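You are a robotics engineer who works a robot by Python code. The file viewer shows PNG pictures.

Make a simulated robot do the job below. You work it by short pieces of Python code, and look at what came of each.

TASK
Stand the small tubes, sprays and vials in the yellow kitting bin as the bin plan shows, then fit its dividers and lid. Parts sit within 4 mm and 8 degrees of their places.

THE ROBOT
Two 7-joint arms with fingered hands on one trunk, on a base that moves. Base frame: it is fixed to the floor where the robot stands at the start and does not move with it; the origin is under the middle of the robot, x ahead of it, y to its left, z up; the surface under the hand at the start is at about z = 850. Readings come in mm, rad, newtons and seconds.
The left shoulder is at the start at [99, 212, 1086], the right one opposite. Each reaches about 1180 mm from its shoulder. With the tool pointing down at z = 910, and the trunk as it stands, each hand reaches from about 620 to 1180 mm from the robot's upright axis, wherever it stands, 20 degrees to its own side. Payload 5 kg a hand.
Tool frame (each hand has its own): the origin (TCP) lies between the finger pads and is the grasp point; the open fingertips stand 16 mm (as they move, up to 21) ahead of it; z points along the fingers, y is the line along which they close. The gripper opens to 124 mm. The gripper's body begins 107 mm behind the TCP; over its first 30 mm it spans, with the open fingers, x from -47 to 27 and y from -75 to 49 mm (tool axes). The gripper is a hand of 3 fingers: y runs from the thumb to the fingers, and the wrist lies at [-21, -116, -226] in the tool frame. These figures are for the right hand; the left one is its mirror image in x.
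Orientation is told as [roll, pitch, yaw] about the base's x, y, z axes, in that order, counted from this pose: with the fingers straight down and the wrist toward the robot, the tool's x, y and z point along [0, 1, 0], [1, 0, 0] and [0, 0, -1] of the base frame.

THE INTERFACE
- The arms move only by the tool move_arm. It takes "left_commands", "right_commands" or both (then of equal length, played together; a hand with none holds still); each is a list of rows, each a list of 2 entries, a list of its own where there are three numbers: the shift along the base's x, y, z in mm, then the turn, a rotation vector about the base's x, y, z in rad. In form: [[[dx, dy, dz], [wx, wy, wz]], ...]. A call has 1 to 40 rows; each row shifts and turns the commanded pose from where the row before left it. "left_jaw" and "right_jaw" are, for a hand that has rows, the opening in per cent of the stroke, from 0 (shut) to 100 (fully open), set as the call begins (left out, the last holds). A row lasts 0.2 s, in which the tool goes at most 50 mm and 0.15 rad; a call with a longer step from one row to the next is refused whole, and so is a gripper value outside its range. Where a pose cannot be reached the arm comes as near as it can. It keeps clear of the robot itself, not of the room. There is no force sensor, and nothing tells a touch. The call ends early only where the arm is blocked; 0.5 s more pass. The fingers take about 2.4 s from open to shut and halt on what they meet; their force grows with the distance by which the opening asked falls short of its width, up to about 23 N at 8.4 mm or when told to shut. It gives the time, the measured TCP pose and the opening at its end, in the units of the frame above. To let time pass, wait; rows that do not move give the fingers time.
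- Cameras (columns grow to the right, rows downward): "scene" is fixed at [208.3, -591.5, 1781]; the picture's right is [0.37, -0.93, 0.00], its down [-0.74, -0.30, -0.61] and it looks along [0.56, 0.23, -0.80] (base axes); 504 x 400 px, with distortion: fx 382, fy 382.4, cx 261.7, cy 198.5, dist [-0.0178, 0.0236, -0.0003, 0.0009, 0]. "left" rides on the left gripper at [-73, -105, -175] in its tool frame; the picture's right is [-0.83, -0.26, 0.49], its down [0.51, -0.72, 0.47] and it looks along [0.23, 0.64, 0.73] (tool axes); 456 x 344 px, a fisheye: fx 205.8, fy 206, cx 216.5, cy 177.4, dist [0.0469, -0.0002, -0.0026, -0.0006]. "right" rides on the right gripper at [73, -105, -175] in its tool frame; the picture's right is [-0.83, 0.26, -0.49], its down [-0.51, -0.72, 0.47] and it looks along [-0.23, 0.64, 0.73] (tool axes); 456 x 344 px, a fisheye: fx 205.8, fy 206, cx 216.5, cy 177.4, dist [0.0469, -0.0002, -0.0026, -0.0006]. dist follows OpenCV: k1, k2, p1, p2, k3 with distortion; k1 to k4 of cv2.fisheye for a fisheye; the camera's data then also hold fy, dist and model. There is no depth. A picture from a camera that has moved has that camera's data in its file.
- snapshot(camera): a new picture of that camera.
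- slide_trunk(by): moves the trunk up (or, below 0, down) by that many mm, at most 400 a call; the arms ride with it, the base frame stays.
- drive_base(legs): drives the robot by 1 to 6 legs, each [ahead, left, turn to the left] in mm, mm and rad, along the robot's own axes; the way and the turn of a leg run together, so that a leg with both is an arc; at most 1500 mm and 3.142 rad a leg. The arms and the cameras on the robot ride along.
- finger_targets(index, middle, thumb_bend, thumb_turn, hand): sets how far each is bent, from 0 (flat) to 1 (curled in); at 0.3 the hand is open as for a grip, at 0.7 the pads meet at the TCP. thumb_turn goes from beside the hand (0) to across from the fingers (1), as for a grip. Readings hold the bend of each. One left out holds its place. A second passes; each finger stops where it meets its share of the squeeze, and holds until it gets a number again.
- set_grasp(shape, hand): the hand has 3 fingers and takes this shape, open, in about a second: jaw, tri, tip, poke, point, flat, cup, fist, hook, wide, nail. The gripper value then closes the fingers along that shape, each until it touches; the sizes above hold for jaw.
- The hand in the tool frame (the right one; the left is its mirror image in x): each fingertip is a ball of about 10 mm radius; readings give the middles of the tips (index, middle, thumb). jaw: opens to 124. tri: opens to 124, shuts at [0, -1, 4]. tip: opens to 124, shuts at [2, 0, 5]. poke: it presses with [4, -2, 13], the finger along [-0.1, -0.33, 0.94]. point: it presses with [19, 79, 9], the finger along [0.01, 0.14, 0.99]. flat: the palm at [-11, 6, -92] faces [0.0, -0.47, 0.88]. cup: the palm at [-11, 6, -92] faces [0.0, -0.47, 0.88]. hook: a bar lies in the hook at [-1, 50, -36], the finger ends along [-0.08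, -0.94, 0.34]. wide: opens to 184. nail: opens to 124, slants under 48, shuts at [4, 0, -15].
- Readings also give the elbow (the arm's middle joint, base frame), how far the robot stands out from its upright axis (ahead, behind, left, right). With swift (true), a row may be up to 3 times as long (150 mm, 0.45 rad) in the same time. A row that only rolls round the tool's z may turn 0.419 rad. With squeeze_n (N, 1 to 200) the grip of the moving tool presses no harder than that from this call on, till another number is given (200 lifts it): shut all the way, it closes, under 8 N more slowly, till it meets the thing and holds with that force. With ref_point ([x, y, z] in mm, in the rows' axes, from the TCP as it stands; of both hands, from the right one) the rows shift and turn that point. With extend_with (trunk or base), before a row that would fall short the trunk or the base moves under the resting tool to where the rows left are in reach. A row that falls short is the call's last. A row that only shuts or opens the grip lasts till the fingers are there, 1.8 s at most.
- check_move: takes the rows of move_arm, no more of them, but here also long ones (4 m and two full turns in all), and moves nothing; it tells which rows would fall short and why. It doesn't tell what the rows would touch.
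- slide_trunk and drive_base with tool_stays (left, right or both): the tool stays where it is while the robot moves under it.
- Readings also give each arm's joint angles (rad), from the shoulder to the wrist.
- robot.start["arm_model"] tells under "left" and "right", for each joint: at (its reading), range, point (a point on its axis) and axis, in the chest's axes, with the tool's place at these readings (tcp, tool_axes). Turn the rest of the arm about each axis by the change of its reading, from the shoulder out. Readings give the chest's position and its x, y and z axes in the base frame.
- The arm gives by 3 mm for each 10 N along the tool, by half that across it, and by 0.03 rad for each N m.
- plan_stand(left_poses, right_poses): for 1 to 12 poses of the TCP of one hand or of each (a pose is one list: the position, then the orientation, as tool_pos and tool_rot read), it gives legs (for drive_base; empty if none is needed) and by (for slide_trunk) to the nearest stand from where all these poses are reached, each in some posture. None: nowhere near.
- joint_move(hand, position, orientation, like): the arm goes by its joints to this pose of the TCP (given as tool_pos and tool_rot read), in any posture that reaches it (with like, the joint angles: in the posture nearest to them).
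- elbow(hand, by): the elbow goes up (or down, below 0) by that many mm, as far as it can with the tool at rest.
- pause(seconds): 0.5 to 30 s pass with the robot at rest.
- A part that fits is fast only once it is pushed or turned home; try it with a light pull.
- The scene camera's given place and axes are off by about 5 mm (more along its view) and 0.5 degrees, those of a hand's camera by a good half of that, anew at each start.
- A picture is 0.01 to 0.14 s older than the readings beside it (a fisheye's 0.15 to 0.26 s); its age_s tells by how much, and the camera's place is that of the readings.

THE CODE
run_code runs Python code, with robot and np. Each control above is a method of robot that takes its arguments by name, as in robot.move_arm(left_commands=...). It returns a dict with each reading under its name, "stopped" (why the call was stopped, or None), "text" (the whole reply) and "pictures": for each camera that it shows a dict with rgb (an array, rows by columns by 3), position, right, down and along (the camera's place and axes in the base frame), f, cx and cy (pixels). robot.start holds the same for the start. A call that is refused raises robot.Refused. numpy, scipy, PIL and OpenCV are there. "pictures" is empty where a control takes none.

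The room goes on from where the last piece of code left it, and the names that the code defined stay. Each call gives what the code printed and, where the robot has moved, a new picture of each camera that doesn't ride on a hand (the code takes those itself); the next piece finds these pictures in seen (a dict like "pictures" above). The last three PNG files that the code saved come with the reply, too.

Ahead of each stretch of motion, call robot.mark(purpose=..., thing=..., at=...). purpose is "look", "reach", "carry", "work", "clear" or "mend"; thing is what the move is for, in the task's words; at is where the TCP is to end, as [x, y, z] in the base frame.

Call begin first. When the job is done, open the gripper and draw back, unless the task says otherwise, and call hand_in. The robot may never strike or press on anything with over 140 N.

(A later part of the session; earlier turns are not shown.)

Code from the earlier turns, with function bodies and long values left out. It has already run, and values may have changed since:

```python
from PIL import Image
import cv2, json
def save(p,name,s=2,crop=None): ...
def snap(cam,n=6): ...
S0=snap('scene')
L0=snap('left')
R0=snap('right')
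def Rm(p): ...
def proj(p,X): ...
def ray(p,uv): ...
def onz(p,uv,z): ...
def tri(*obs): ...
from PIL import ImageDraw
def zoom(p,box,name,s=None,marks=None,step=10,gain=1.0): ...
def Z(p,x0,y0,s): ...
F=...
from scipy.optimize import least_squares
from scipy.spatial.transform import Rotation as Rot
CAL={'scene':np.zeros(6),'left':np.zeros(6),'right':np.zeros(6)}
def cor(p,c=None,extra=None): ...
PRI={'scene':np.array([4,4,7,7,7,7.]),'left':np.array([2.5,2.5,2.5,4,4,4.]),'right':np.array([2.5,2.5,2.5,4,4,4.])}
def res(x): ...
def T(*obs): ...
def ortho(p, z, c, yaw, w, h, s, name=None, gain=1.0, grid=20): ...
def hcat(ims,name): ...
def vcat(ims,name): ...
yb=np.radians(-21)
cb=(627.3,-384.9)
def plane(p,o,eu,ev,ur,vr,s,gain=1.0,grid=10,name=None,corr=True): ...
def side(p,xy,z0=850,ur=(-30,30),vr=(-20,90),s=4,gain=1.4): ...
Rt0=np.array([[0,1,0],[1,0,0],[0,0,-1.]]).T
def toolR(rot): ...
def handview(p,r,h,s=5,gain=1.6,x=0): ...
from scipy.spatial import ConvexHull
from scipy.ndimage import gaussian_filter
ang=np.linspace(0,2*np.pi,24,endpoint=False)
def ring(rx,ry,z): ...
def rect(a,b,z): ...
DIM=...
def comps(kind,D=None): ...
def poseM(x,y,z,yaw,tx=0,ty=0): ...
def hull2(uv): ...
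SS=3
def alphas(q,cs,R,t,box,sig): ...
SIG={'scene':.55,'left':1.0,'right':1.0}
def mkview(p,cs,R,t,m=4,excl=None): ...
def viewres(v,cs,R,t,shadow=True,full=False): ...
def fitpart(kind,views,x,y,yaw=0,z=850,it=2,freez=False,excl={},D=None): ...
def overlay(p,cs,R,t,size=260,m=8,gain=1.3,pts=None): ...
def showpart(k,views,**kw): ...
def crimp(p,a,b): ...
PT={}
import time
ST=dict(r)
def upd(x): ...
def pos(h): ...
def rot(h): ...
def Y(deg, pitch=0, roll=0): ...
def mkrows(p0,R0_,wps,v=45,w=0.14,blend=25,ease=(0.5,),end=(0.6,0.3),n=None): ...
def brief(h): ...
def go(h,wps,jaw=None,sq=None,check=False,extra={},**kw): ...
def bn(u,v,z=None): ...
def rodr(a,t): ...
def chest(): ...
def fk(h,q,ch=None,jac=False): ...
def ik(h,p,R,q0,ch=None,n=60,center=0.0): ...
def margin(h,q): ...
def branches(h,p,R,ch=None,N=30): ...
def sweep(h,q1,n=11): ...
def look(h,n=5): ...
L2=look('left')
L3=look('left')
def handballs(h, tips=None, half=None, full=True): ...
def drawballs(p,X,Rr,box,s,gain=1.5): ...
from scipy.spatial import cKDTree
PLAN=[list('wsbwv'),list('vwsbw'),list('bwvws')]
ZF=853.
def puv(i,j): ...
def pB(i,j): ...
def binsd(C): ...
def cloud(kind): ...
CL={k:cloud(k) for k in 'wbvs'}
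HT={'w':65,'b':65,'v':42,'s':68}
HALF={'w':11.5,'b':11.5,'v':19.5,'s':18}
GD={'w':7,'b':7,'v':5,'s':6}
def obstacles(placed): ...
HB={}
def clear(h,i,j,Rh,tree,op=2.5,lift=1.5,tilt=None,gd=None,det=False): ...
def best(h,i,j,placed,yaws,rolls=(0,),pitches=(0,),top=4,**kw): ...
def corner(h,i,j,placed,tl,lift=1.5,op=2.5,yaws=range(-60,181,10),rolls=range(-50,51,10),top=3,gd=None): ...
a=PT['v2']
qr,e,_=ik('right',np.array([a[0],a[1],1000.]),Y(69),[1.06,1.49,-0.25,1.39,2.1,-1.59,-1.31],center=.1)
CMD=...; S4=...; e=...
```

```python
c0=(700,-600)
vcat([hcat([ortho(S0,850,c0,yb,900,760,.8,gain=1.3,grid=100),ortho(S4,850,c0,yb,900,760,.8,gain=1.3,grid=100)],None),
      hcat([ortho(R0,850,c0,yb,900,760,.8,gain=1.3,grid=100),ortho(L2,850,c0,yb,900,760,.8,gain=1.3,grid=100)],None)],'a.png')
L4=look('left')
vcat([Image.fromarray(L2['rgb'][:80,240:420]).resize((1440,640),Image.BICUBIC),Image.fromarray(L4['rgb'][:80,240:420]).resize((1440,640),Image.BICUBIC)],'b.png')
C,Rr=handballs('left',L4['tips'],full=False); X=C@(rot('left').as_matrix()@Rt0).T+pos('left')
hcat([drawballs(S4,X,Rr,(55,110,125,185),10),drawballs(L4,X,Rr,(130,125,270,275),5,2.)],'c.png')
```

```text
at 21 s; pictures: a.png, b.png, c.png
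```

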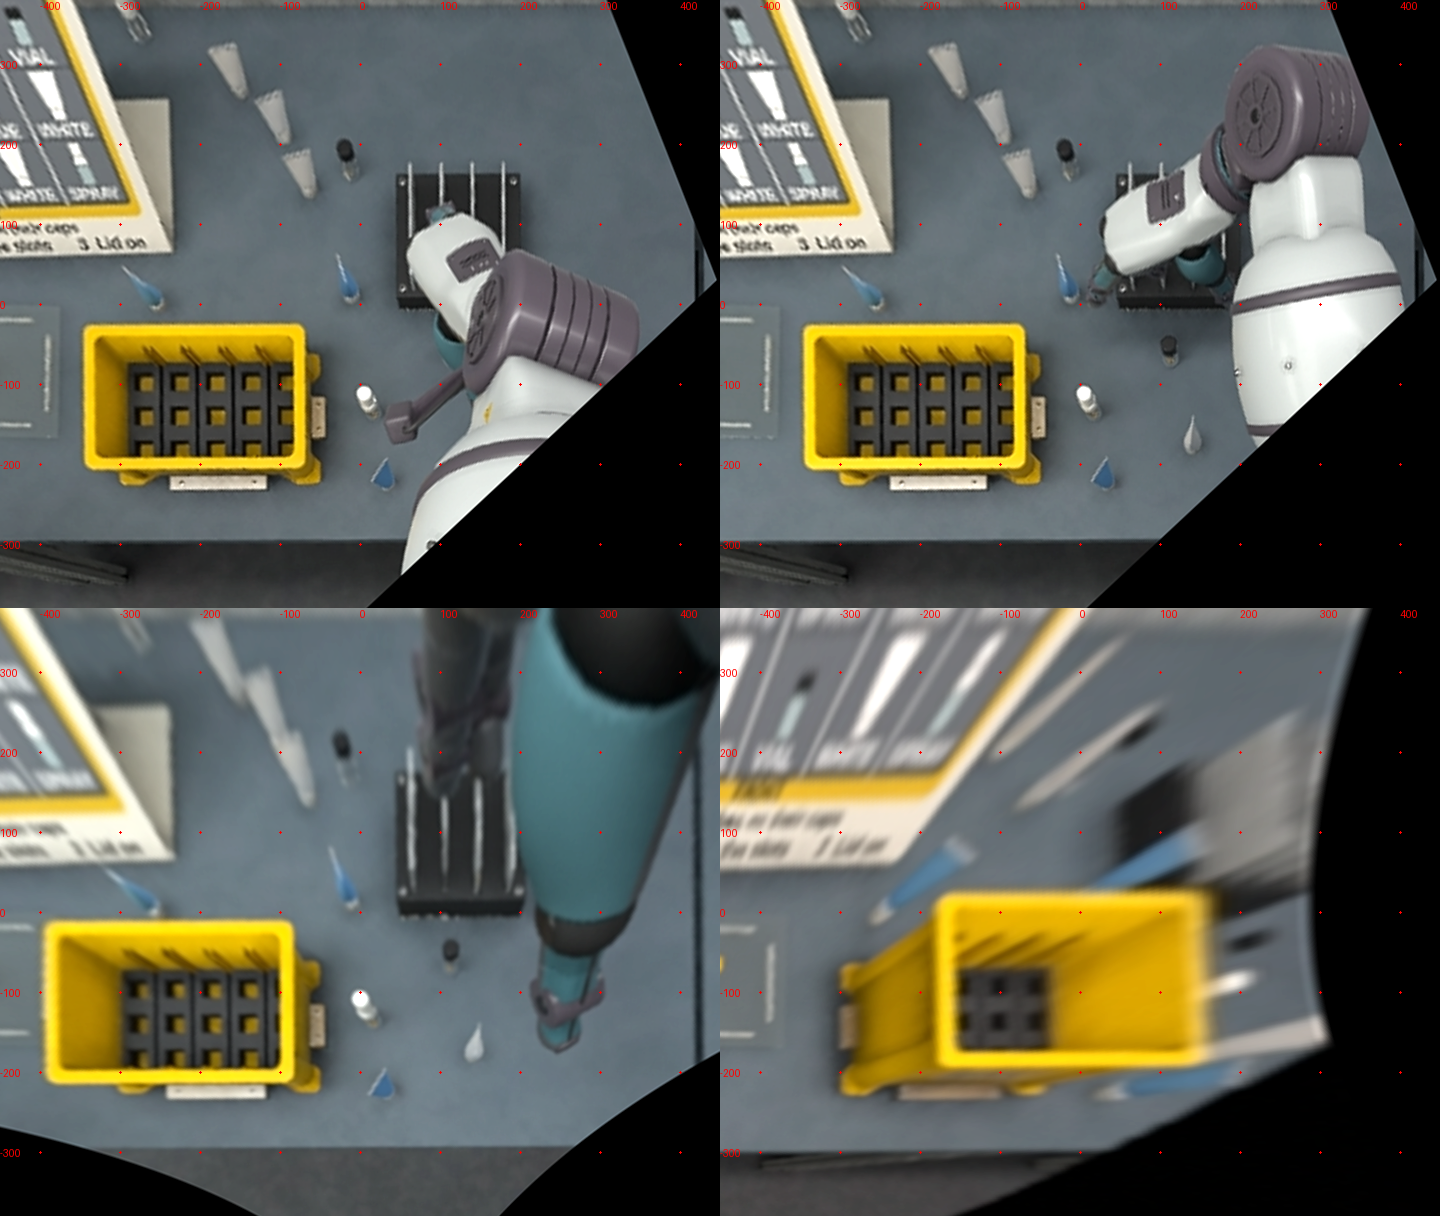

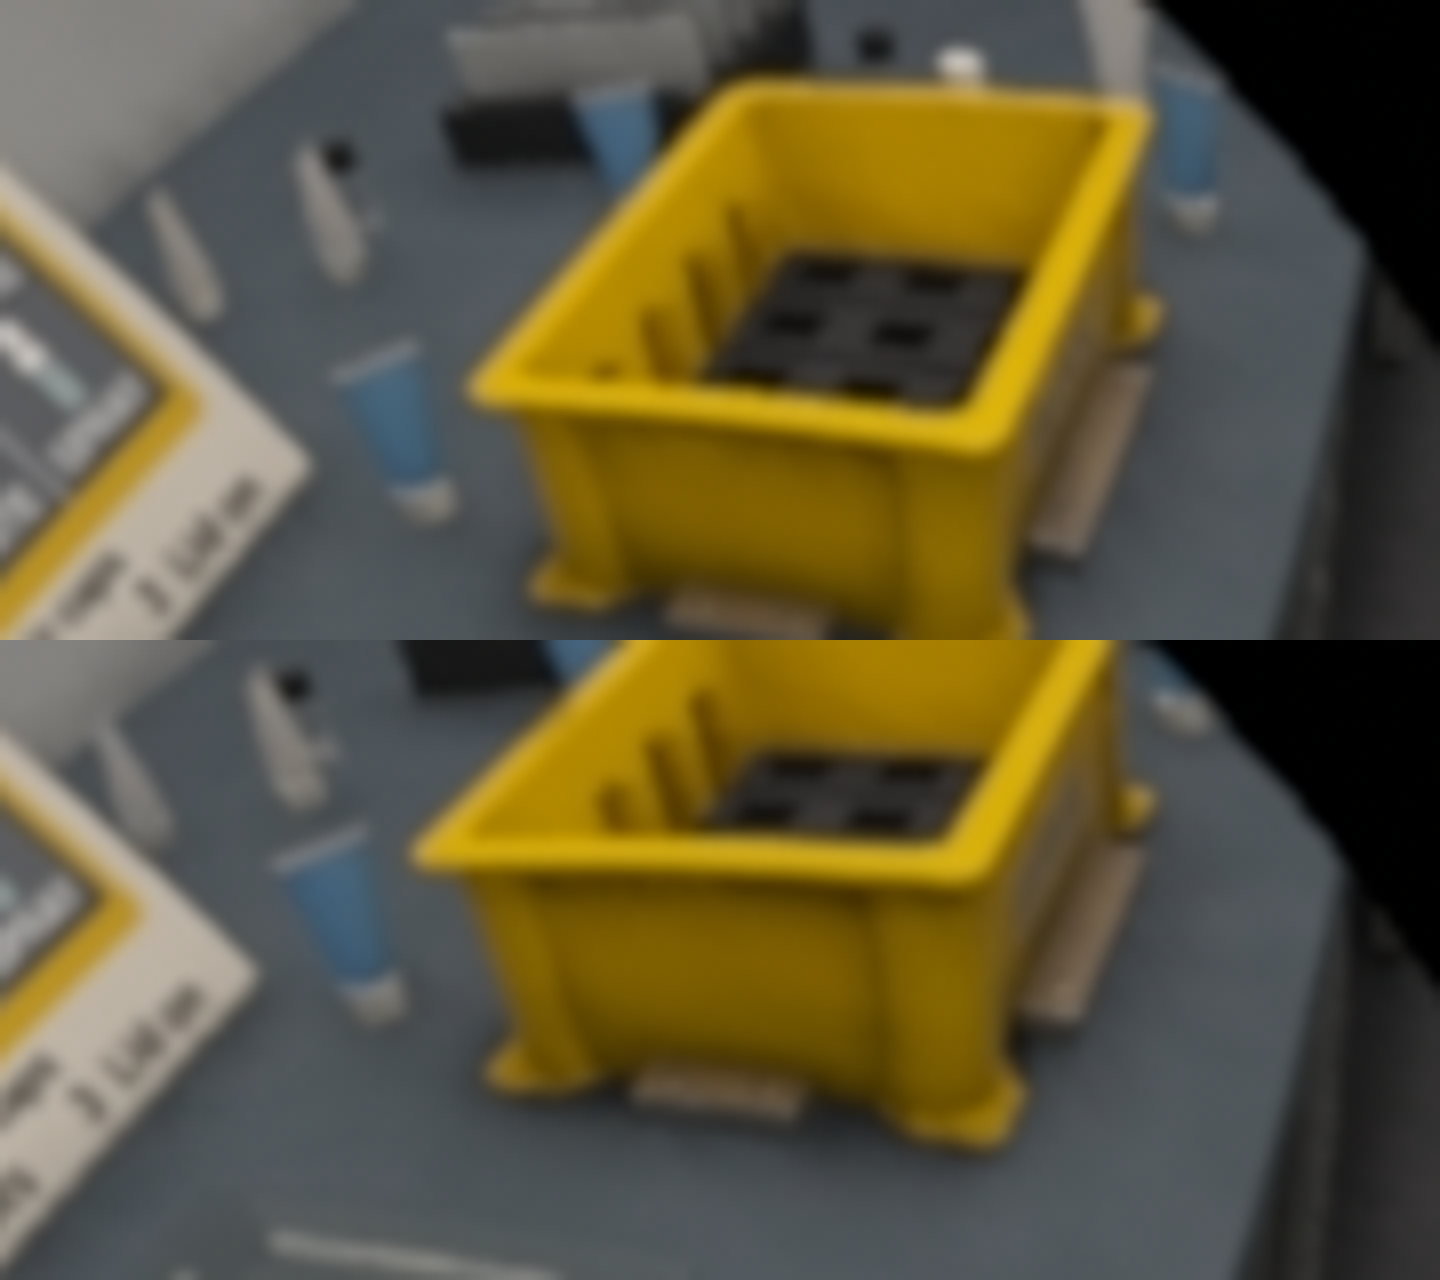

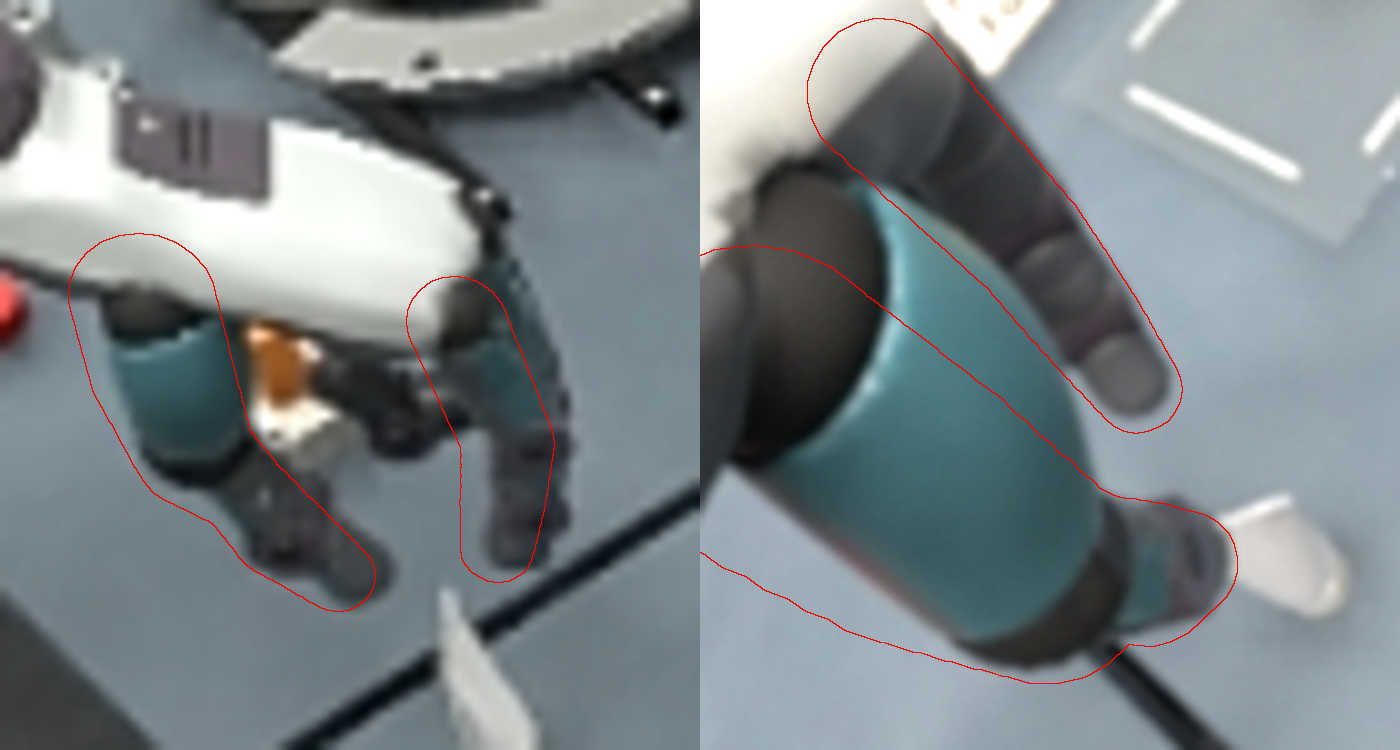

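```python
def go(h,wps,jaw=None,sq=None,check=False,extra={},comp=False,quiet=False,**kw):
    p0,q0=CMD[h]
    if comp:
        dp=p0-pos(h); wps=[(np.array(p)+dp,q) for p,q in wps]
    rows=mkrows(p0,q0,wps,**kw)
    if check:
        x=robot.check_move(**{h+'_commands':rows}); print(len(rows),x['text'].split('\n')[0]); return x
    a={h+'_commands':rows}; a.update(extra)
    if jaw is not None: a[h+'_jaw']=jaw
    if sq is not None: a['squeeze_n']=sq
    x=upd(robot.move_arm(**a))
    q=q0
    for p,qq in wps:
        if qq is not None: q=qq
    CMD[h]=(np.array(wps[-1][0],float),q)
    err=pos(h)-CMD[h][0]
    if not quiet: brief(h); print('   err',err.round(1),np.degrees((rot(h)*q.inv()).as_rotvec()).round(2))
    if 'short' in x['text'] or x['stopped'] or np.linalg.norm(err)>6:
        print('!!!',x['text']); CMD[h]=(pos(h),rot(h)); raise RuntimeError('move fell short')
    return x
a=PT['v2']
robot.mark(purpose='reach',thing='vial',at=[a[0],a[1],940])
go('right',[([a[0],a[1],940],Y(25))],jaw=32,n=9)
time.sleep(.5)
R3=look('right'); S5=snap('scene'); save(R3,'a.png',3)
```

```text
right t 22.9 [594.7, -680.3, 941.1] [ 0.   0.3 25.1] gap 37.7 tips [[0.6, 26.0, 5.1], [-13.2, -4.7, -58.1], [-0.4, -29.8, 2.6]] q [1.262, 1.831, -0.679, 1.658, 2.142, -0.974, -0.635] elb [63.3, -680.0, 1178.5]  
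   err [-1.   0.8  1.1] [-0.15  0.31  0.1 ]
at 23 s; pictures: scene, a.png
```

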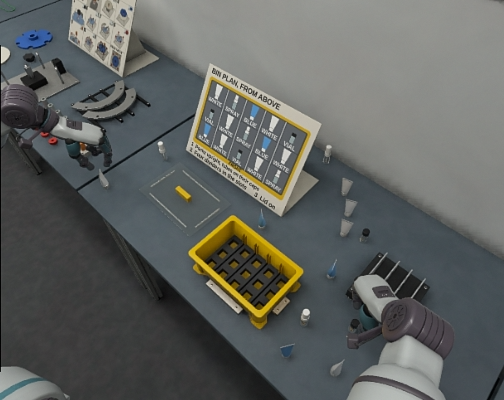

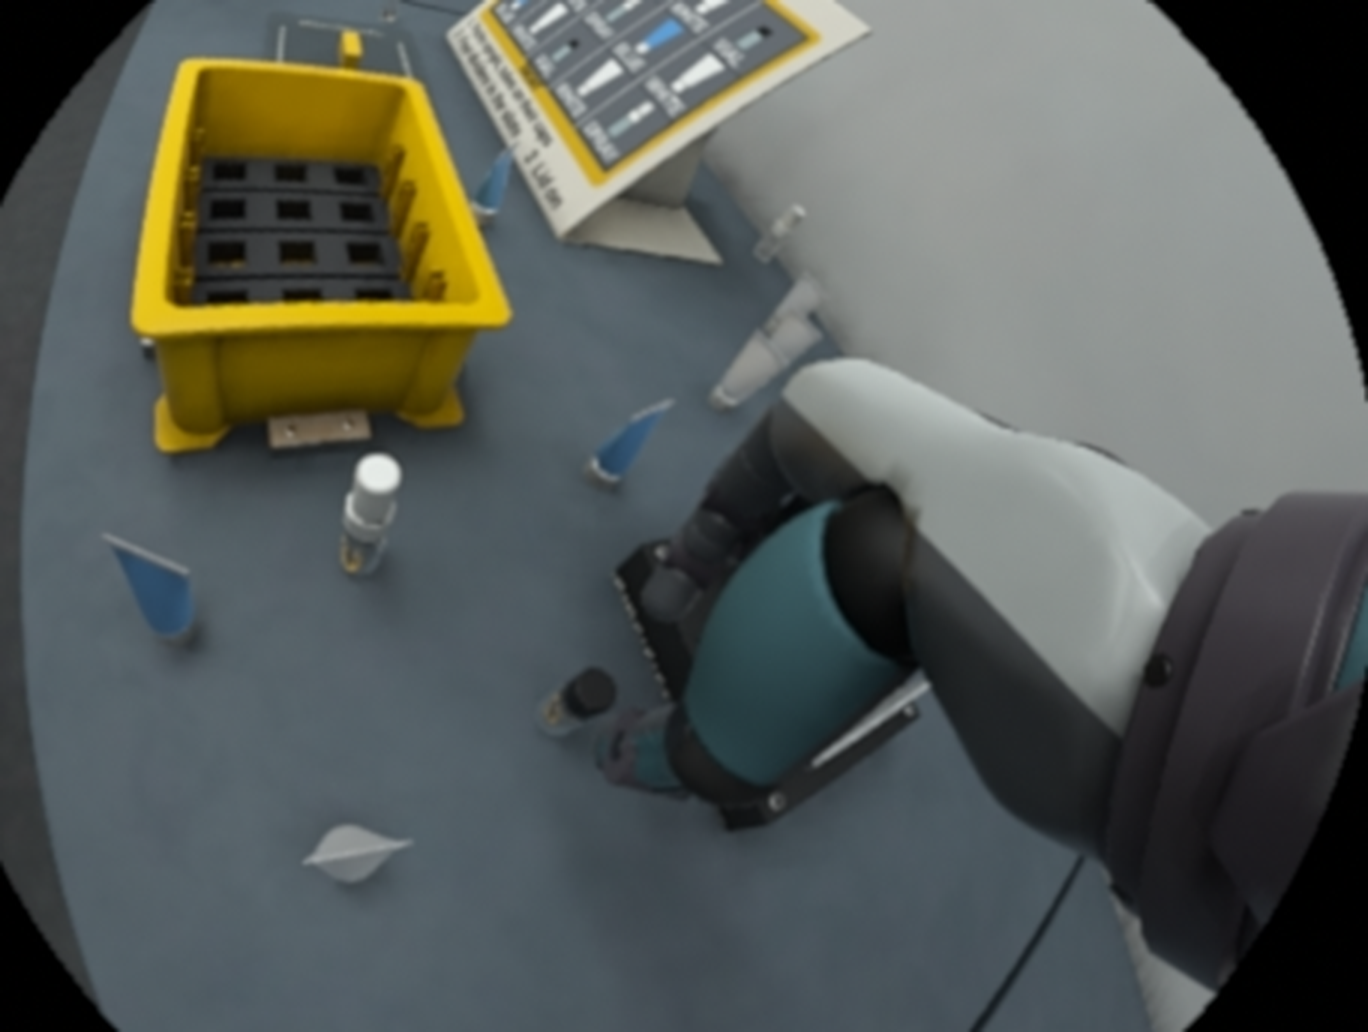

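```python
from scipy.ndimage import map_coordinates
def unit(v): v=np.array(v,float); return v/np.linalg.norm(v)
sA=T(*F['sign L'])[0]; sB=T(*F['sign corner'])[0]; sC=np.array([981.7,-453,1113.7]); sD=np.array([1120.7,-59.2,1113.5])
seu=unit((sB-sA)*[1,1,0]+(sC-sD)*[1,1,0]); sev=sD-sA+sC-sB; sev=unit(sev-seu*(sev@seu)); sO=(sA+sB+sC+sD)/4
VW={'S0':S4,'L0':L0,'R0':R0,'L2':L2,'L3':L3,'R3':R3}
vcat([hcat([plane(VW[k],sO,seu,sev,(-220,220),(-155,155),1.05,grid=50) for k in g],None) for g in (['S0','L0','R0'],['L2','L3','R3'])],'a.png')
BIN=dict(cx=cb[0],cy=cb[1],yaw=-21.,zr=930.,zt=865.,zf=853.,ai=113.,bi=69.5,ao=126.,bo=82.,pu=44.,pv=42.,ph=11.8)
def binW(B,uvz):
    uvz=np.atleast_2d(uvz); y=np.radians(B['yaw']); a=np.array([np.cos(y),np.sin(y)]); b=np.array([np.sin(y),-np.cos(y)])
    return np.column_stack([np.array([B['cx'],B['cy']])+uvz[:,:1]*b+uvz[:,1:2]*a,uvz[:,2]])
def toBin(B,X):
    X=np.atleast_2d(X); y=np.radians(B['yaw']); a=np.array([np.cos(y),np.sin(y)]); b=np.array([np.sin(y),-np.cos(y)]); d=X[:,:2]-[B['cx'],B['cy']]
    return np.column_stack([d@b,d@a,X[:,2]])
def drawbin(p,box=None,s=None,gain=1.3,q=None,extra=[]):
    q=q or cor(p); B=BIN; L=[]
    def rc_(u,v,a,b,z,n=8):
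        c=np.array([[u-a,v-b],[u+a,v-b],[u+a,v+b],[u-a,v+b],[u-a,v-b]]); t=np.linspace(0,4,4*n+1)
        return np.column_stack([np.interp(t,range(5),c[:,0]),np.interp(t,range(5),c[:,1]),np.full(len(t),z)])
    L+=[rc_(0,0,B['ai'],B['bi'],B['zr']),rc_(0,0,B['ao'],B['bo'],B['zr'])]
    L+=[rc_((j-2)*B['pu'],(1-i)*B['pv'],B['ph'],B['ph'],B['zt'],2) for i in range(3) for j in range(5)]
    U=[proj(q,binW(B,l)) for l in L]
    if box is None:
        a=np.vstack(U); box=(max(int(a[:,0].min())-8,0),max(int(a[:,1].min())-8,0),min(int(a[:,0].max())+8,p['rgb'].shape[1]),min(int(a[:,1].max())+8,p['rgb'].shape[0]))
    s=s or int(700/max(box[2]-box[0],box[3]-box[1]))
    im=Image.fromarray(np.clip(p['rgb']*float(gain),0,255).astype(np.uint8)).crop(box).resize(((box[2]-box[0])*s,(box[3]-box[1])*s),Image.BICUBIC); d=ImageDraw.Draw(im)
    for u in U: d.line([tuple(a) for a in (u-[box[0]-.5,box[1]-.5])*s],fill=(255,0,0))
    for X in extra: d.line([tuple(a) for a in (proj(q,X)-[box[0]-.5,box[1]-.5])*s],fill=(0,255,0))
    return im
vcat([hcat([drawbin(R3),drawbin(L2)],None),hcat([drawbin(L3),drawbin(S4)],None)],'b.png')
```

```text
at 23 s; pictures: a.png, b.png
```

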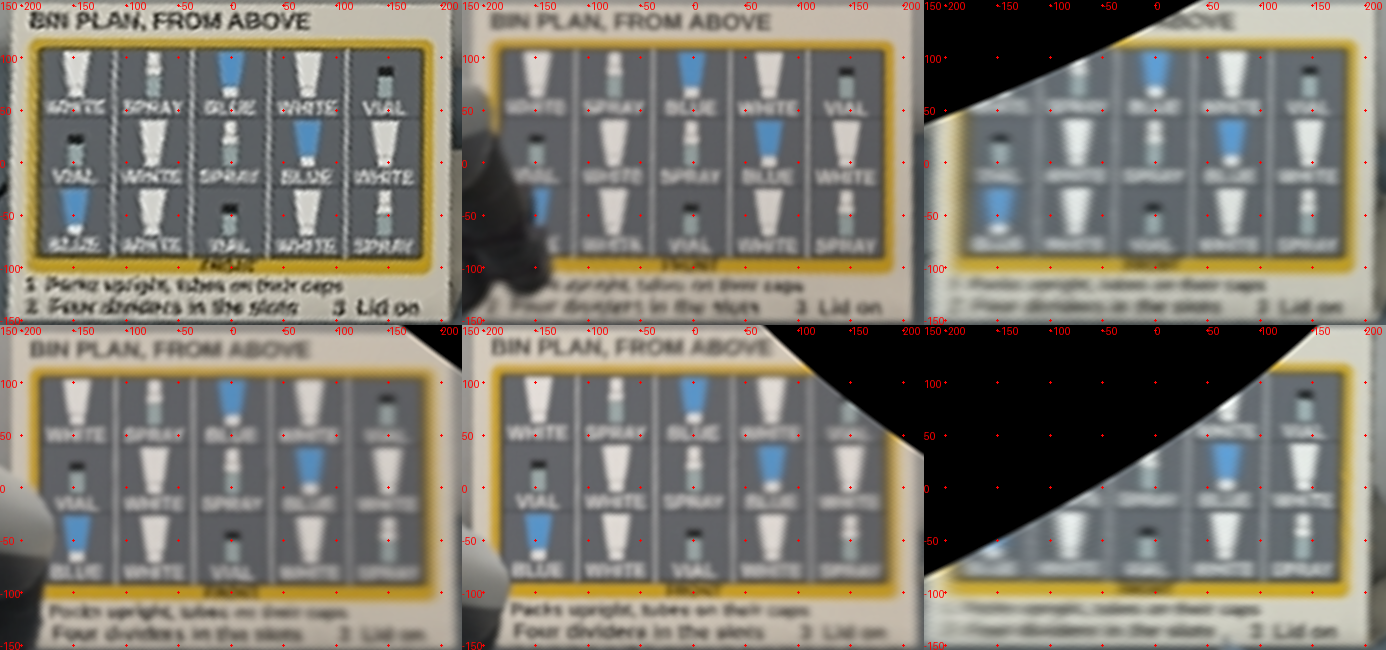

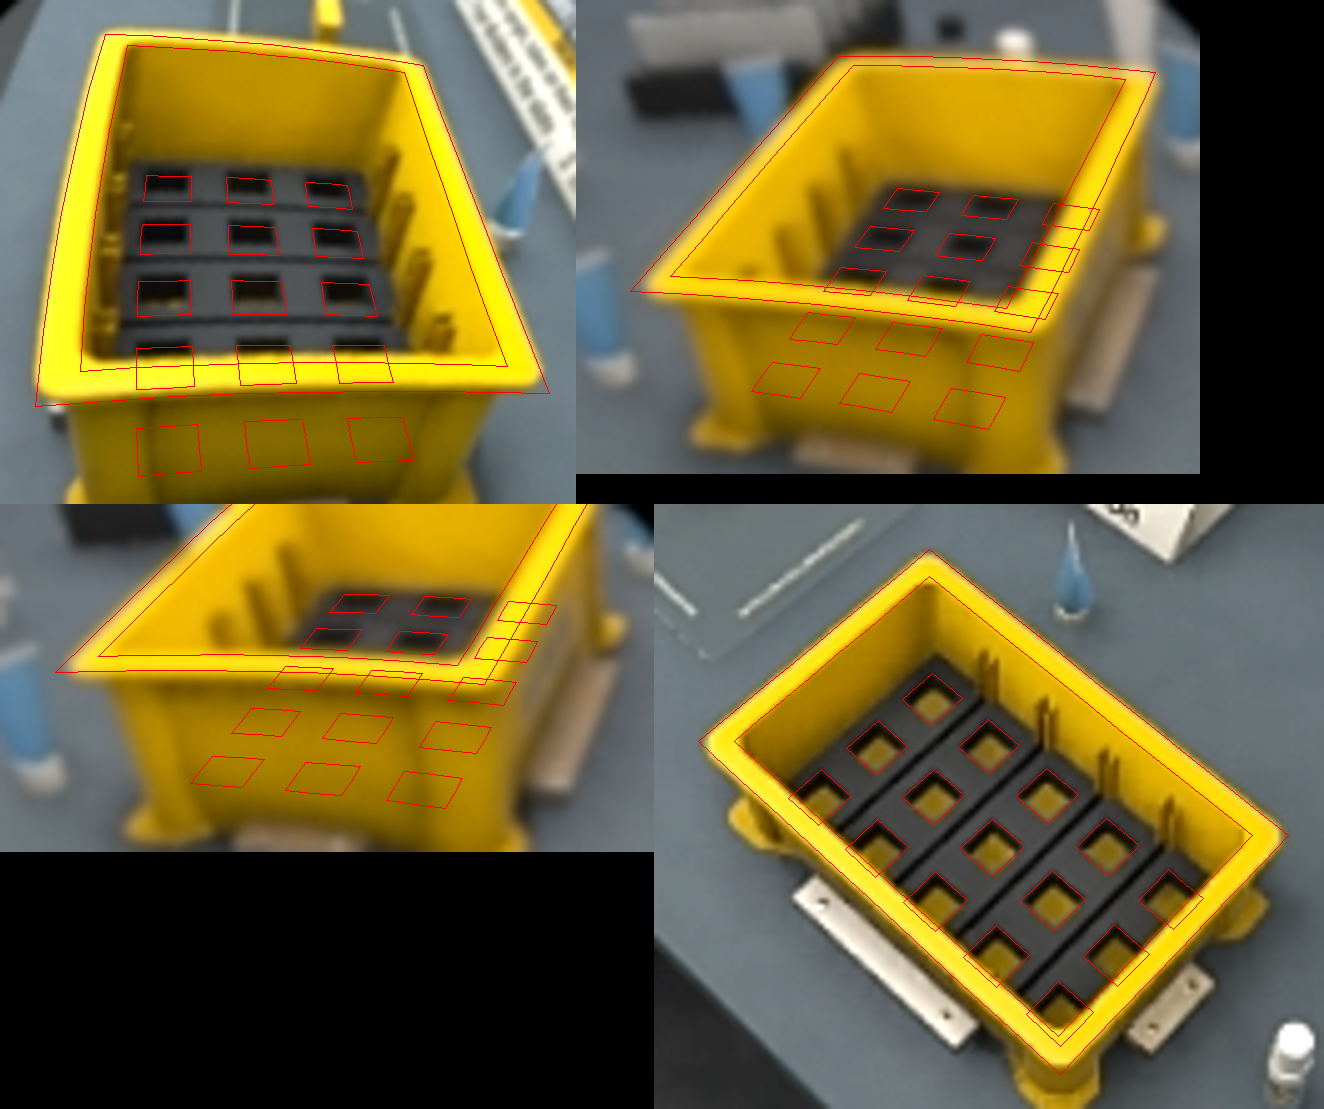

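```python
def grid(box):
    x0,y0,x1,y1=box
    return np.meshgrid(x0-.5+(np.arange((x1-x0)*SS)+.5)/SS,y0-.5+(np.arange((y1-y0)*SS)+.5)/SS)
def polyA(uv,U,V):
    e=ConvexHull(uv).equations; return np.clip(.5-np.max(e[:,0,None,None]*U+e[:,1,None,None]*V+e[:,2,None,None],0)*SS,0,1)
def down(a,sig): return gaussian_filter(a,sig*SS)[SS//2::SS,SS//2::SS]
HM={}
def handmask(p):
    m=np.zeros(p['rgb'].shape[:2],np.uint8)
    if p['cam']=='scene': return m>0
    q=cor(p); h=p['cam']
    # black border and own hand
    m[cv2.dilate((p['rgb'].max(2)<6).astype(np.uint8),np.ones((1,1),np.uint8))>0]=0
    yy,xx=np.mgrid[:m.shape[0],:m.shape[1]]; m[np.hypot(xx-p['cx'],yy-p['cy'])>226]=1
    tips=p.get('tips'); R=Rm(p); 
    Rc=np.array([[-.83,.26,-.49],[-.51,-.72,.47],[-.23,.64,.73]]) if h=='right' else np.array([[-.83,-.26,.49],[.51,-.72,.47],[.23,.64,.73]])
    if 'tool' in p: Rt=p['tool'][1].as_matrix()@Rt0; tp=p['tool'][0]
    else: Rt=R.T@Rc; tp=p['position']-Rt@[73 if h=='right' else -73,-105,-175]; tips=ST0tips[h]
    C,Rr=handballs(h,tips); k=(C[:,2]>-155); C=C[k];Rr=Rr[k]+2
    for c,r_ in zip(C@Rt.T+tp,Rr):
        d=unit(c-q['position']); e1=unit(np.cross(d,[.3,.2,1])); e2=np.cross(d,e1)
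        cv2.fillConvexPoly(m,proj(q,c+r_*1.08*(np.cos(ang)[:,None]*e1+np.sin(ang)[:,None]*e2)).round().astype(np.int32),1)
    return m>0
ST0tips={h:robot.start[h+'_fingertips'] for h in('left','right')}
def fillhull(m,uv,grow=0):
    t=np.zeros(m.shape,np.uint8); cv2.fillConvexPoly(t,uv[ConvexHull(uv).vertices].round().astype(np.int32),1)
    if grow: t=cv2.dilate(t,np.ones((2*grow+1,2*grow+1),np.uint8))
    m|=t>0
def occl(p,things=[]):
    m=handmask(p); q=cor(p)
    for X in things: fillhull(m,proj(q,X),3)
    return m
def rimin(q,B,shape,er=3):
    t=np.linspace(0,4,41); c=np.array([[-1,-1],[1,-1],[1,1],[-1,1],[-1,-1]])*[B['ai']-1,B['bi']-1]
    uv=proj(q,binW(B,np.column_stack([np.interp(t,range(5),c[:,0]),np.interp(t,range(5),c[:,1]),np.full(41,B['zr'])])))
    m=np.zeros(shape,np.uint8); cv2.fillPoly(m,[uv.round().astype(np.int32)],1)
    return cv2.erode(m,np.ones((2*er+1,2*er+1),np.uint8))>0
def pocketobs(p,occ,q=None,B=None,skip=(),resid=False):
    q=q or cor(p); B=B or BIN; ok=rimin(q,B,occ.shape,2)&~occ; out=[]; tot=0
    for i in range(3):
        for j in range(5):
            if (i,j) in skip: continue
            c=np.array([(j-2)*B['pu'],(1-i)*B['pv'],0])
            top=proj(q,binW(B,c+rect(B['ph'],B['ph'],B['zt']))); fl=proj(q,binW(B,c+rect(B['ph'],B['ph'],B['zf']))); reg=proj(q,binW(B,c+rect(17.5,18,B['zt'])))
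            box=(int(reg[:,0].min())-1,int(reg[:,1].min())-1,int(reg[:,0].max())+3,int(reg[:,1].max())+3)
            if box[0]<0 or box[1]<0 or box[2]>occ.shape[1] or box[3]>occ.shape[0]: continue
            U,V=grid(box); m0=down(polyA(reg,U,V),.1)>.5; m=m0&ok[box[1]:box[3],box[0]:box[2]]
            if m.sum()<.75*m0.sum() or m.sum()<25: continue
            I=p['rgb'][box[1]:box[3],box[0]:box[2]].astype(float)[m]
            def f(s):
                s=s-100; a=polyA(top+s,U,V); b=a*polyA(fl+s,U,V); a=down(a,SIG[p['cam']])[m]; b=down(b,SIG[p['cam']])[m]
                M=np.stack([1-a,a-b,b],1); return (M@np.linalg.solve(M.T@M+1e-3*np.eye(3),M.T@I)-I).ravel()
            s=least_squares(f,[100.,100.],diff_step=1e-3,max_nfev=12); tot+=np.mean(s.fun**2)
            if np.abs(s.x-100).max()<4: out.append(((i,j),proj(q,binW(B,c+[0,0,B['zt']]))[0]+s.x-100,np.sqrt(np.mean(s.fun**2))))
    return (out,tot) if resid else out
def edgefind(img,uv,n,w=3.5,ridge=False,t=None):
    s=np.arange(-w-1.5,w+1.51,.25); t=np.array([-n[1],n[0]])
    pr=np.mean([map_coordinates(img,[uv[1]+s*n[1]+k*t[1],uv[0]+s*n[0]+k*t[0]],order=3,prefilter=False,mode='nearest') for k in(-1,0,1)],0)
    g=(pr[4:]-pr[:-4]) ; ss=s[2:-2]
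    if ridge: g=2*pr[6:-6]-pr[:-12]-pr[12:]; ss=s[6:-6]
    i=np.argmax(g)
    if i<1 or i>len(g)-2: return None
    d=(g[i-1]-g[i+1])/(2*(g[i-1]-2*g[i]+g[i+1])+1e-9)*.25
    return uv+(ss[i]+d)*n,g[i]
def rimpt(B,e):
    kind,ax,sg,t=e; a,b=(B['ai'],B['bi']) if kind=='i' else (B['ao'],B['bo'])
    return np.array([sg*a,t,B['zr']]) if ax==0 else np.array([t,sg*b,B['zr']])
def rimobs(p,occ,q=None,B=None):
    q=q or cor(p); B=B or BIN; img=p['rgb'][...,:2].astype(float).mean(2); cB=toBin(B,q['position'])[0]; out=[]
    for kind in 'io':
        for ax in(0,1):
            for sg in(-1,1):
                for t in (np.linspace(-55,55,7) if ax==0 else np.linspace(-96,96,11)):
                    e=(kind,ax,sg,t); X=rimpt(B,e)
                    if kind=='o' and sg*(cB[ax]-X[ax])>.15*(cB[2]-X[2]): continue
                    d=np.zeros(3); d[1-ax]=1; nn=np.zeros(3); nn[ax]=sg*(1 if kind=='i' else -1)
                    u0,u1,u2=proj(q,binW(B,[X,X+d,X+nn*12])); tt=unit(u1-u0); n=np.array([-tt[1],tt[0]]); wd=n@(u2-u0); n*=np.sign(wd)
                    if abs(wd)<3.5: continue
                    if not(6<u0[0]<img.shape[1]-6 and 6<u0[1]<img.shape[0]-6) or occ[int(u0[1])-4:int(u0[1])+5,int(u0[0])-4:int(u0[0])+5].any(): continue
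                    r_=edgefind(img,u0,n)
                    if r_ and r_[1]>6: out.append((e,r_[0],n))
    return out
def signrect(p,c,hw=36,hh=32,s=1):
    U,V=np.meshgrid(c[0]+np.arange(-hw,hw+1,1.),c[1]-np.arange(-hh,hh+1,1.)); uv=proj(cor(p),(sO+U[...,None]*seu+V[...,None]*sev).reshape(-1,3)).reshape(U.shape+(2,)).astype(np.float32)
    return cv2.remap(p['rgb'].astype(np.float32).mean(2),uv[...,0],uv[...,1],cv2.INTER_CUBIC),uv
SP=[(u,v) for u in(-146,-73,0,73,146) for v in(72,9,-54)]+[(140,-122),(-60,-122)]
def signobs(p,occ):
    out=[]
    for c in SP:
        hh=22 if c[1]<-100 else 32
        im,uv=signrect(p,c,hh=hh)
        if uv[...,0].min()<1 or uv[...,1].min()<1 or uv[...,0].max()>occ.shape[1]-2 or uv[...,1].max()>occ.shape[0]-2 or occ[uv[...,1].astype(int),uv[...,0].astype(int)].any(): continue
        t,_=signrect(SREF,c,hh=hh)
        try: cc,W=cv2.findTransformECC(gaussian_filter(t,2.5)[7:-7,7:-7].copy(),gaussian_filter(im,1.5),np.array([[1,0,7],[0,1,7]],np.float32),cv2.MOTION_TRANSLATION,(3,50,1e-5),None,1)
        except cv2.error: continue
        if cc>.88: out.append((c,proj(cor(p),sO+(c[0]+W[0,2]-7)*seu+(c[1]-W[1,2]+7)*sev)[0]))
    return out
SREF=S4
LID=dict(cx=800.,cy=-103.,yaw=-22.,z=852.,a=110.,b=66.)
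def lidpt(Ld,e):
    ax,sg,t=e; return np.array([sg*Ld['a'],t,Ld['z']]) if ax==0 else np.array([t,sg*Ld['b'],Ld['z']])
def lidobs(p,occ,Ld=None):
    Ld=Ld or LID; q=cor(p); img=p['rgb'].astype(float).mean(2); out=[]
    for ax in(0,1):
        for sg in(-1,1):
            for t in (np.linspace(-38,38,5) if ax==0 else np.linspace(-80,80,7)):
                e=(ax,sg,t); X=lidpt(Ld,e); d=np.zeros(3); d[1-ax]=1; u0,u1=proj(q,binW(Ld,[X,X+d])); tt=unit(u1-u0); n=np.array([-tt[1],tt[0]])
                if not(6<u0[0]<img.shape[1]-6 and 6<u0[1]<img.shape[0]-6) or occ[int(u0[1])-4:int(u0[1])+5,int(u0[0])-4:int(u0[0])+5].any(): continue
                c=p['rgb'][int(u0[1])-3:int(u0[1])+4,int(u0[0])-3:int(u0[0])+4].astype(float)
                if (c[...,0]-c[...,2]).max()>45: continue
                r_=edgefind(img,u0,n,ridge=True)
                if r_ and r_[1]>6: out.append((e,r_[0],n))
    return out
OB={}
def gather(name,p,things=[],skip=(),sign=True,lid=True):
    occ=occl(p,things); OB[name]=dict(p=p,pk=pocketobs(p,occ,skip=skip),rim=rimobs(p,occ),sg=signobs(p,occ) if sign else [],lid=lidobs(p,occ) if lid else [])
    print(name,{k:len(v) for k,v in OB[name].items() if k!='p'})
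for k,p in VW.items(): gather(k,p)
for ph in(11,11.5,12,12.5):
    print(ph,[round(sum(pocketobs(p,occl(p),B=dict(BIN,ph=ph,zf=865-d),resid=True)[1] for p in(S4,L0,R0))) for d in(9,10.5,12,13.5)])
```

```text
S0 {'pk': 8, 'rim': 52, 'sg': 17, 'lid': 24}
L0 {'pk': 14, 'rim': 44, 'sg': 15, 'lid': 20}
R0 {'pk': 8, 'rim': 40, 'sg': 15, 'lid': 17}
L2 {'pk': 4, 'rim': 8, 'sg': 15, 'lid': 24}
L3 {'pk': 3, 'rim': 3, 'sg': 15, 'lid': 24}
R3 {'pk': 9, 'rim': 51, 'sg': 8, 'lid': 8}
11 [899, 813, 769, 768]
11.5 [1072, 929, 820, 755]
12 [1408, 1224, 1061, 940]
12.5 [1867, 1652, 1456, 1287]
at 23 s; pictures: none, as the robot has not moved
```

```python
BIN['ph']=11.25; BIN['zf']=852.5
BK=['cx','cy','yaw','zr','zt','ai','bi','ao','bo','pu','pv']; LK=['cx','cy','yaw','z','a','b']
PV={}
def BA(vs=.5,vr=1.0,verbose=True):
    global sO,seu,sev
    keys=list(OB); hv=[k for k in keys if OB[k]['p']['cam']!='scene']; cams=['scene','left','right']
    x0=np.concatenate([CAL[c] for c in cams]+[[BIN[k] for k in BK],[LID[k] for k in LK],np.zeros(6),np.zeros(2*len(SP)),np.zeros(3),np.zeros(6*len(hv))])
    def un(x):
        C={c:x[6*i:6*i+6] for i,c in enumerate(cams)}; o=18
        B=dict(BIN,**dict(zip(BK,x[o:o+11]))); o+=11; Ld=dict(zip(LK,x[o:o+6])); o+=6
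        sp=x[o:o+6]; o+=6; so=x[o:o+2*len(SP)].reshape(-1,2); o+=2*len(SP); bias=dict(zip(cams,x[o:o+3])); o+=3
        return C,B,Ld,sp,so,bias,dict(zip(hv,x[o:].reshape(-1,6)))
    def res(x,det=False):
        C,B,Ld,sp,so,bias,pv=un(x); r=[C[c]/PRI[c] for c in cams]+[so.ravel()/1.0,np.array(list(bias.values()))/.3]+[v/np.array([vs]*3+[vr]*3) for v in pv.values()]
        Rs=Rot.from_rotvec(sp[3:]*1e-3); D={}
        for k in keys:
            o=OB[k]; p=o['p']; q=cor(p,C[p['cam']],pv.get(k)); d={}
            if o['pk']:
                X=binW(B,[[(j-2)*B['pu'],(1-i)*B['pv'],B['zt']] for (i,j),_,_ in o['pk']]); d['pk']=(proj(q,X)-[a[1] for a in o['pk']]).ravel(); r.append(d['pk']/.25)
            if o['rim']:
                X=binW(B,[rimpt(B,a[0]) for a in o['rim']]); d['rim']=((proj(q,X)-[a[1] for a in o['rim']])*[a[2] for a in o['rim']]).sum(1)-bias[p['cam']]; r.append(d['rim']/.5)
            if o['lid']:
                X=binW(Ld,[lidpt(Ld,a[0]) for a in o['lid']]); d['lid']=((proj(q,X)-[a[1] for a in o['lid']])*[a[2] for a in o['lid']]).sum(1); r.append(d['lid']/.4)
            if o['sg']:
                c=np.array([np.array(a[0])+so[SP.index(a[0])] for a in o['sg']]); X=sO+sp[:3]+Rs.apply(c[:,:1]*seu+c[:,1:]*sev); d['sg']=(proj(q,X)-[a[1] for a in o['sg']]).ravel(); r.append(d['sg']/.35)
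            D[k]=d
        return D if det else np.concatenate(r)
    s=least_squares(res,x0,loss='soft_l1',max_nfev=12,x_scale='jac')
    C,B,Ld,sp,so,bias,pv=un(s.x); D=res(s.x,True)
    sd=np.sqrt(np.diag(np.linalg.pinv(s.jac.T@s.jac)))
    CAL.update(C); dz=B['zt']-BIN['zt']; BIN.update(B); BIN['zf']+=dz; LID.update(Ld); PV.update(pv)
    Rs=Rot.from_rotvec(sp[3:]*1e-3); sO=sO+sp[:3]; seu=Rs.apply(seu); sev=Rs.apply(sev)
    if verbose:
        for i,c in enumerate(cams): print(c,C[c].round(1),'+-',sd[6*i:6*i+6].round(1),'bias',round(bias[c],2))
        for k in keys: print(k,{a:round(float(np.sqrt(np.mean(b**2))),2) for a,b in D[k].items()},pv[k].round(1) if k in pv else '')
    print({k:round(float(v),2) for k,v in BIN.items()},sd[18:23].round(2)); print({k:round(float(v),2) for k,v in LID.items()})
for it in range(2):
    for k,p in VW.items(): gather(k,p)
    BA(verbose=it)
```

```text
S0 {'pk': 8, 'rim': 52, 'sg': 17, 'lid': 24}
L0 {'pk': 14, 'rim': 44, 'sg': 15, 'lid': 20}
R0 {'pk': 8, 'rim': 40, 'sg': 15, 'lid': 17}
L2 {'pk': 4, 'rim': 8, 'sg': 15, 'lid': 24}
L3 {'pk': 3, 'rim': 3, 'sg': 15, 'lid': 24}
R3 {'pk': 9, 'rim': 51, 'sg': 8, 'lid': 8}
{'cx': 624.15, 'cy': -383.76, 'yaw': -20.65, 'zr': 930.18, 'zt': 865.06, 'zf': 852.56, 'ai': 113.0, 'bi': 69.14, 'ao': 126.65, 'bo': 82.24, 'pu': 44.07, 'pv': 42.41, 'ph': 11.25} [1.14 1.14 0.13 2.21 2.28]
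{'cx': 796.52, 'cy': -101.75, 'yaw': -22.13, 'z': 851.69, 'a': 109.47, 'b': 65.52}
S0 {'pk': 8, 'rim': 52, 'sg': 17, 'lid': 24}
L0 {'pk': 14, 'rim': 44, 'sg': 15, 'lid': 20}
R0 {'pk': 8, 'rim': 40, 'sg': 15, 'lid': 17}
L2 {'pk': 4, 'rim': 8, 'sg': 15, 'lid': 24}
L3 {'pk': 2, 'rim': 3, 'sg': 15, 'lid': 24}
R3 {'pk': 9, 'rim': 51, 'sg': 7, 'lid': 9}
scene [ 3.3 -0.3  4.4 10.7  2.  -2.9] +- [2.8 2.6 2.6 2.5 2.4 2.3] bias -0.1
left [-1.3  3.9 -1.3 -3.6  1.9 -0.6] +- [1.5 1.7 1.9 1.8 2.1 1.9] bias 0.04
right [-1.1  1.5 -1.7 -2.5  1.   1.5] +- [1.8 1.7 1.9 2.2 1.8 1.9] bias 0.02
S0 {'pk': 0.08, 'rim': 0.6, 'lid': 0.05, 'sg': 0.04} 
L0 {'pk': 0.08, 'rim': 0.15, 'lid': 0.17, 'sg': 0.05} [ 0.1  0.2  0.1 -0.7  0.1  0. ]
R0 {'pk': 0.07, 'rim': 0.14, 'lid': 0.1, 'sg': 0.04} [-0.2 -0.4 -0.1  0.6 -0.1  0.3]
L2 {'pk': 0.23, 'rim': 0.2, 'lid': 0.07, 'sg': 0.06} [-0.3 -0.1 -0.3  0.6 -1.2  0.1]
L3 {'pk': 0.15, 'rim': 0.24, 'lid': 0.07, 'sg': 0.04} [ 0.2 -0.   0.1 -0.1  1.1 -0.1]
R3 {'pk': 0.24, 'rim': 0.11, 'lid': 0.09, 'sg': 0.05} [ 0.2  0.5  0.1 -0.8  0.2 -0.2]
{'cx': 623.94, 'cy': -383.63, 'yaw': -20.65, 'zr': 930.1, 'zt': 865.33, 'zf': 852.83, 'ai': 113.1, 'bi': 69.17, 'ao': 126.55, 'bo': 82.22, 'pu': 44.05, 'pv': 42.38, 'ph': 11.25} [1.18 1.17 0.14 2.28 2.35]
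{'cx': 796.39, 'cy': -101.68, 'yaw': -22.11, 'z': 851.48, 'a': 109.57, 'b': 65.53}
at 23 s; pictures: none, as the robot has not moved
```

```python
cb=(BIN['cx'],BIN['cy']); yb=np.radians(BIN['yaw'])
for k,p in VW.items(): p['name']=k
_cor=cor
def cor(p,c=None,extra=None):
    if c is None and extra is None: extra=PV.get(p.get('name'))
    return _cor(p,c,extra)
def fitshape(kind,items,keys):
    name={'w':'tube','b':'tube','v':'vial','s':'spray'}[kind]; D0=dict(DIM[name]); n=len(keys)
    VS=[[mkview(p,comps(k[0]),*poseM(PT[k][0],PT[k][1],850,PT[k][2]),excl=handmask(p)) for p in vs] for k,vs in items]
    def f(a):
        a=a-100; D=dict(D0,**{k:D0[k]+a[i] for i,k in enumerate(keys)}); cs=comps(kind,D); r=[]
        for m,(k,vs) in enumerate(items):
            d=a[n+3*m:n+3*m+3]; R,t=poseM(PT[k][0]+d[0],PT[k][1]+d[1],850,PT[k][2]+np.radians(4*d[2])*(kind in 'wb'))
            r+=[viewres(v,cs,R,t) for v in VS[m]]
        return np.concatenate(r+[a[:n]*2])
    s=least_squares(f,np.full(n+3*len(items),100.),diff_step=2e-3,loss='soft_l1',f_scale=6,max_nfev=12); a=s.x-100
    DIM[name]=dict(D0,**{k:round(float(D0[k]+a[i]),2) for i,k in enumerate(keys)}); print(DIM[name])
    for m,(k,vs) in enumerate(items):
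        d=a[n+3*m:n+3*m+3]; PT[k]=PT[k]+[d[0],d[1],np.radians(4*d[2])*(kind in 'wb'),0]; print(k,PT[k].round(2))
for k,vs in {'w4':(R3,R0,S4),'b3':(R3,R0,S4),'b2':(R3,R0,S4,L0),'v2':(R3,R0,S4),'s1':(R3,R0,S4),'w5':(L2,L3,S4),'v1':(S4,L0,R0),'w1':(S4,L0),'w2':(S4,L0),'w3':(S4,L0),'b1':(S4,L0,L2,L3),'s3':(S4,R0),'s2':(S4,R0,R3)}.items():
    PT[k],e=fitpart(k[0],vs,*PT[k][:3],excl={id(p):handmask(p) for p in vs}); print(k,PT[k][:2].round(1),np.degrees(PT[k][2]).round(1),round(e,1))
fitshape('w',[('w4',(R3,R0,S4)),('b3',(R3,R0,S4)),('b2',(R3,R0,S4,L0)),('w5',(L2,L3))],['H','W','rc','hc','rb'])
fitshape('v',[('v2',(R3,R0,S4)),('v1',(S4,L0,R0))],['H','r','hc'])
fitshape('s',[('s1',(R3,R0,S4)),('s3',(S4,R0))],['H','r','r2','h1','h2'])
vcat([hcat([showpart(k,[R3],size=460) for k in g],None) for g in (['w4','b3','b2'],['v2','s1'])],'a.png')
```

```text
w4 [ 481.  -666.4] -29.3 7.3
b3 [ 477.2 -550.6] 126.1 5.4
b2 [ 712.3 -592.2] -2.5 7.0
v2 [ 592. -679.] 0.0 4.8
s1 [ 563.2 -565.2] 0.0 9.8
w5 [745.  149.5] 36.9 8.6
v1 [ 855.2 -647.1] 0.0 4.7
w1 [1000.5 -554.5] 85.3 4.6
w2 [ 926.8 -584.1] 98.0 4.2
w3 [ 853.3 -590.4] 91.3 4.8
b1 [ 786.8 -363.8] 29.9 6.7
s3 [919.2  43.2] 0.0 10.3
s2 [1108.5 -463.6] 0.0 8.5
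{'H': 65.26, 'W': 15.39, 'rc': 11.03, 'hc': 14.35, 'rb': 9.76, 'hk': 5}
w4 [ 480.71 -666.25   -0.51  850.  ]
b3 [ 476.96 -550.51    2.2   850.  ]
b2 [ 711.22 -592.07   -0.05  850.  ]
w5 [742.69 150.4    0.57 850.  ]
{'H': 43.4, 'r': 9.12, 'hc': 15.07}
v2 [ 592.33 -678.99    0.    850.  ]
v1 [ 855.39 -647.02    0.    850.  ]
{'H': 68.5, 'r': 8.26, 'r2': 9.7, 'h1': 46.47, 'h2': 38.32}
s1 [ 562.87 -565.41    0.    850.  ]
s3 [918.61  42.77   0.   850.  ]
at 23 s; pictures: a.png
```

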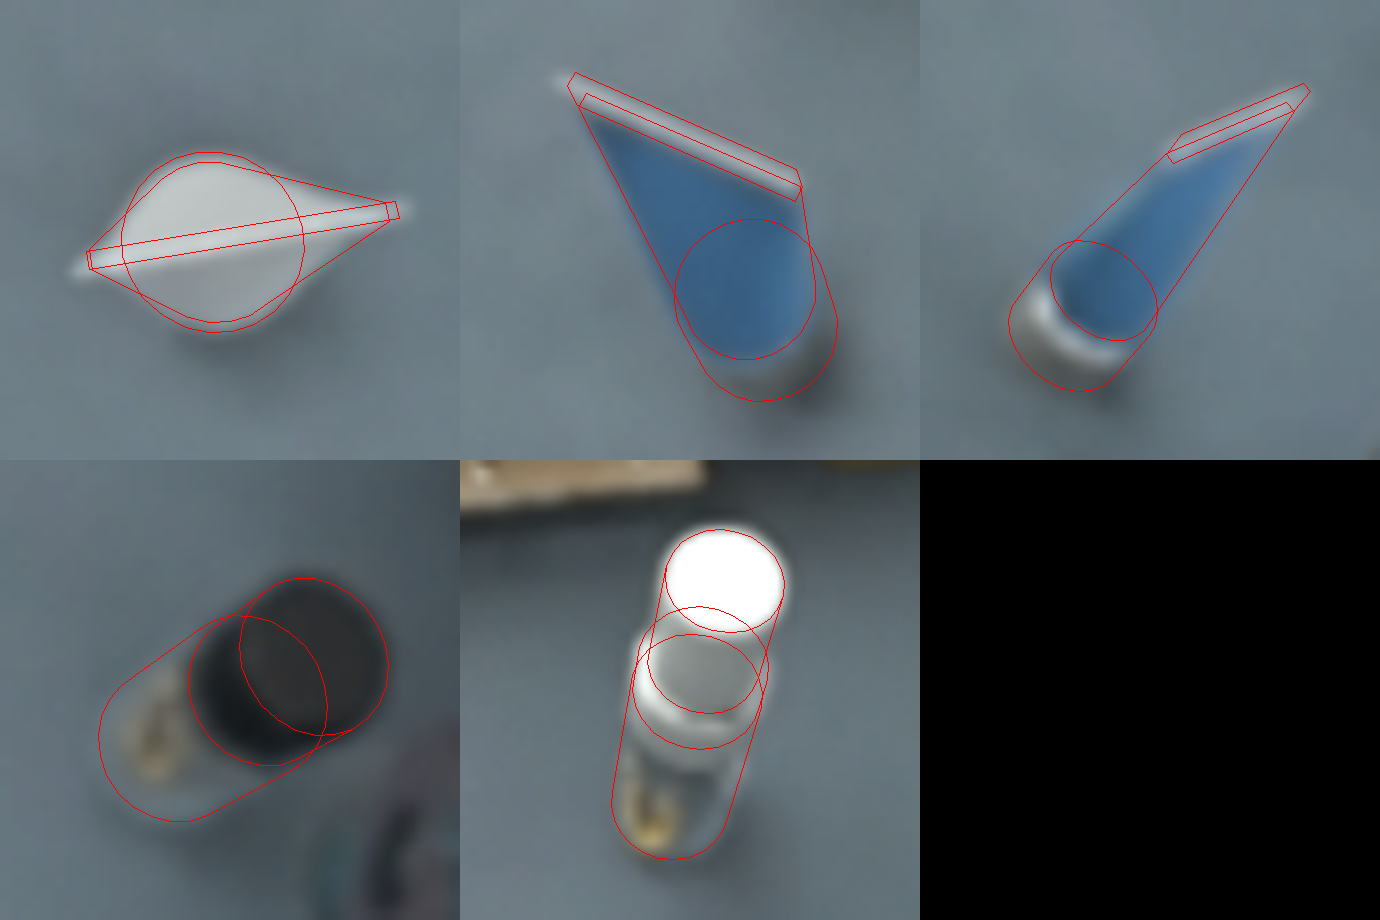

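```python
DIM['tube']=dict(H=65.3,W=16.4,rc=9.6,hc=11,rb=10.2,hk=5)
def tipview(p,h,tips=None,size=450,gain=2.):
    R=rot(h).as_matrix()@Rt0; tips=np.array(ST[h+'_fingertips'])[[0,2]]; X=tips@R.T+pos(h); uv=proj(cor(p),X); c=uv.mean(0); hw=int(np.abs(uv-c).max()+(22 if p['cam']!='scene' else 10))
    return drawballs(p,X,[10,10],(int(c[0])-hw,int(c[1])-hw,int(c[0])+hw,int(c[1])+hw),max(1,int(size/2/hw)),gain)
vcat([hcat([tipview(L4,'left',size=650),tipview(S5,'left',size=650)],None),hcat([tipview(R3,'right',size=650),tipview(S5,'right',size=650)],None)],'a.png')
print(ST['left_fingertips'],ST['right_fingertips'])
x=robot.check_move(right_commands=[[[0,0,0],[0,0,0]]]); print(x['text'])
```

```text
[[-1.3, 22.2, 5.9], [13.3, -4.0, -56.5], [-0.3, -23.1, 2.9]] [[0.6, 26.0, 5.1], [-13.2, -4.7, -58.1], [-0.4, -29.8, 2.6]]
every row is in reach
right fingertips at the last pose, as now bent (base frame): [[619.0, -669.0, 935.0], [597.0, -695.0, 998.0], [569.0, -694.0, 937.0]]
at 23 s; pictures: scene, a.png
```

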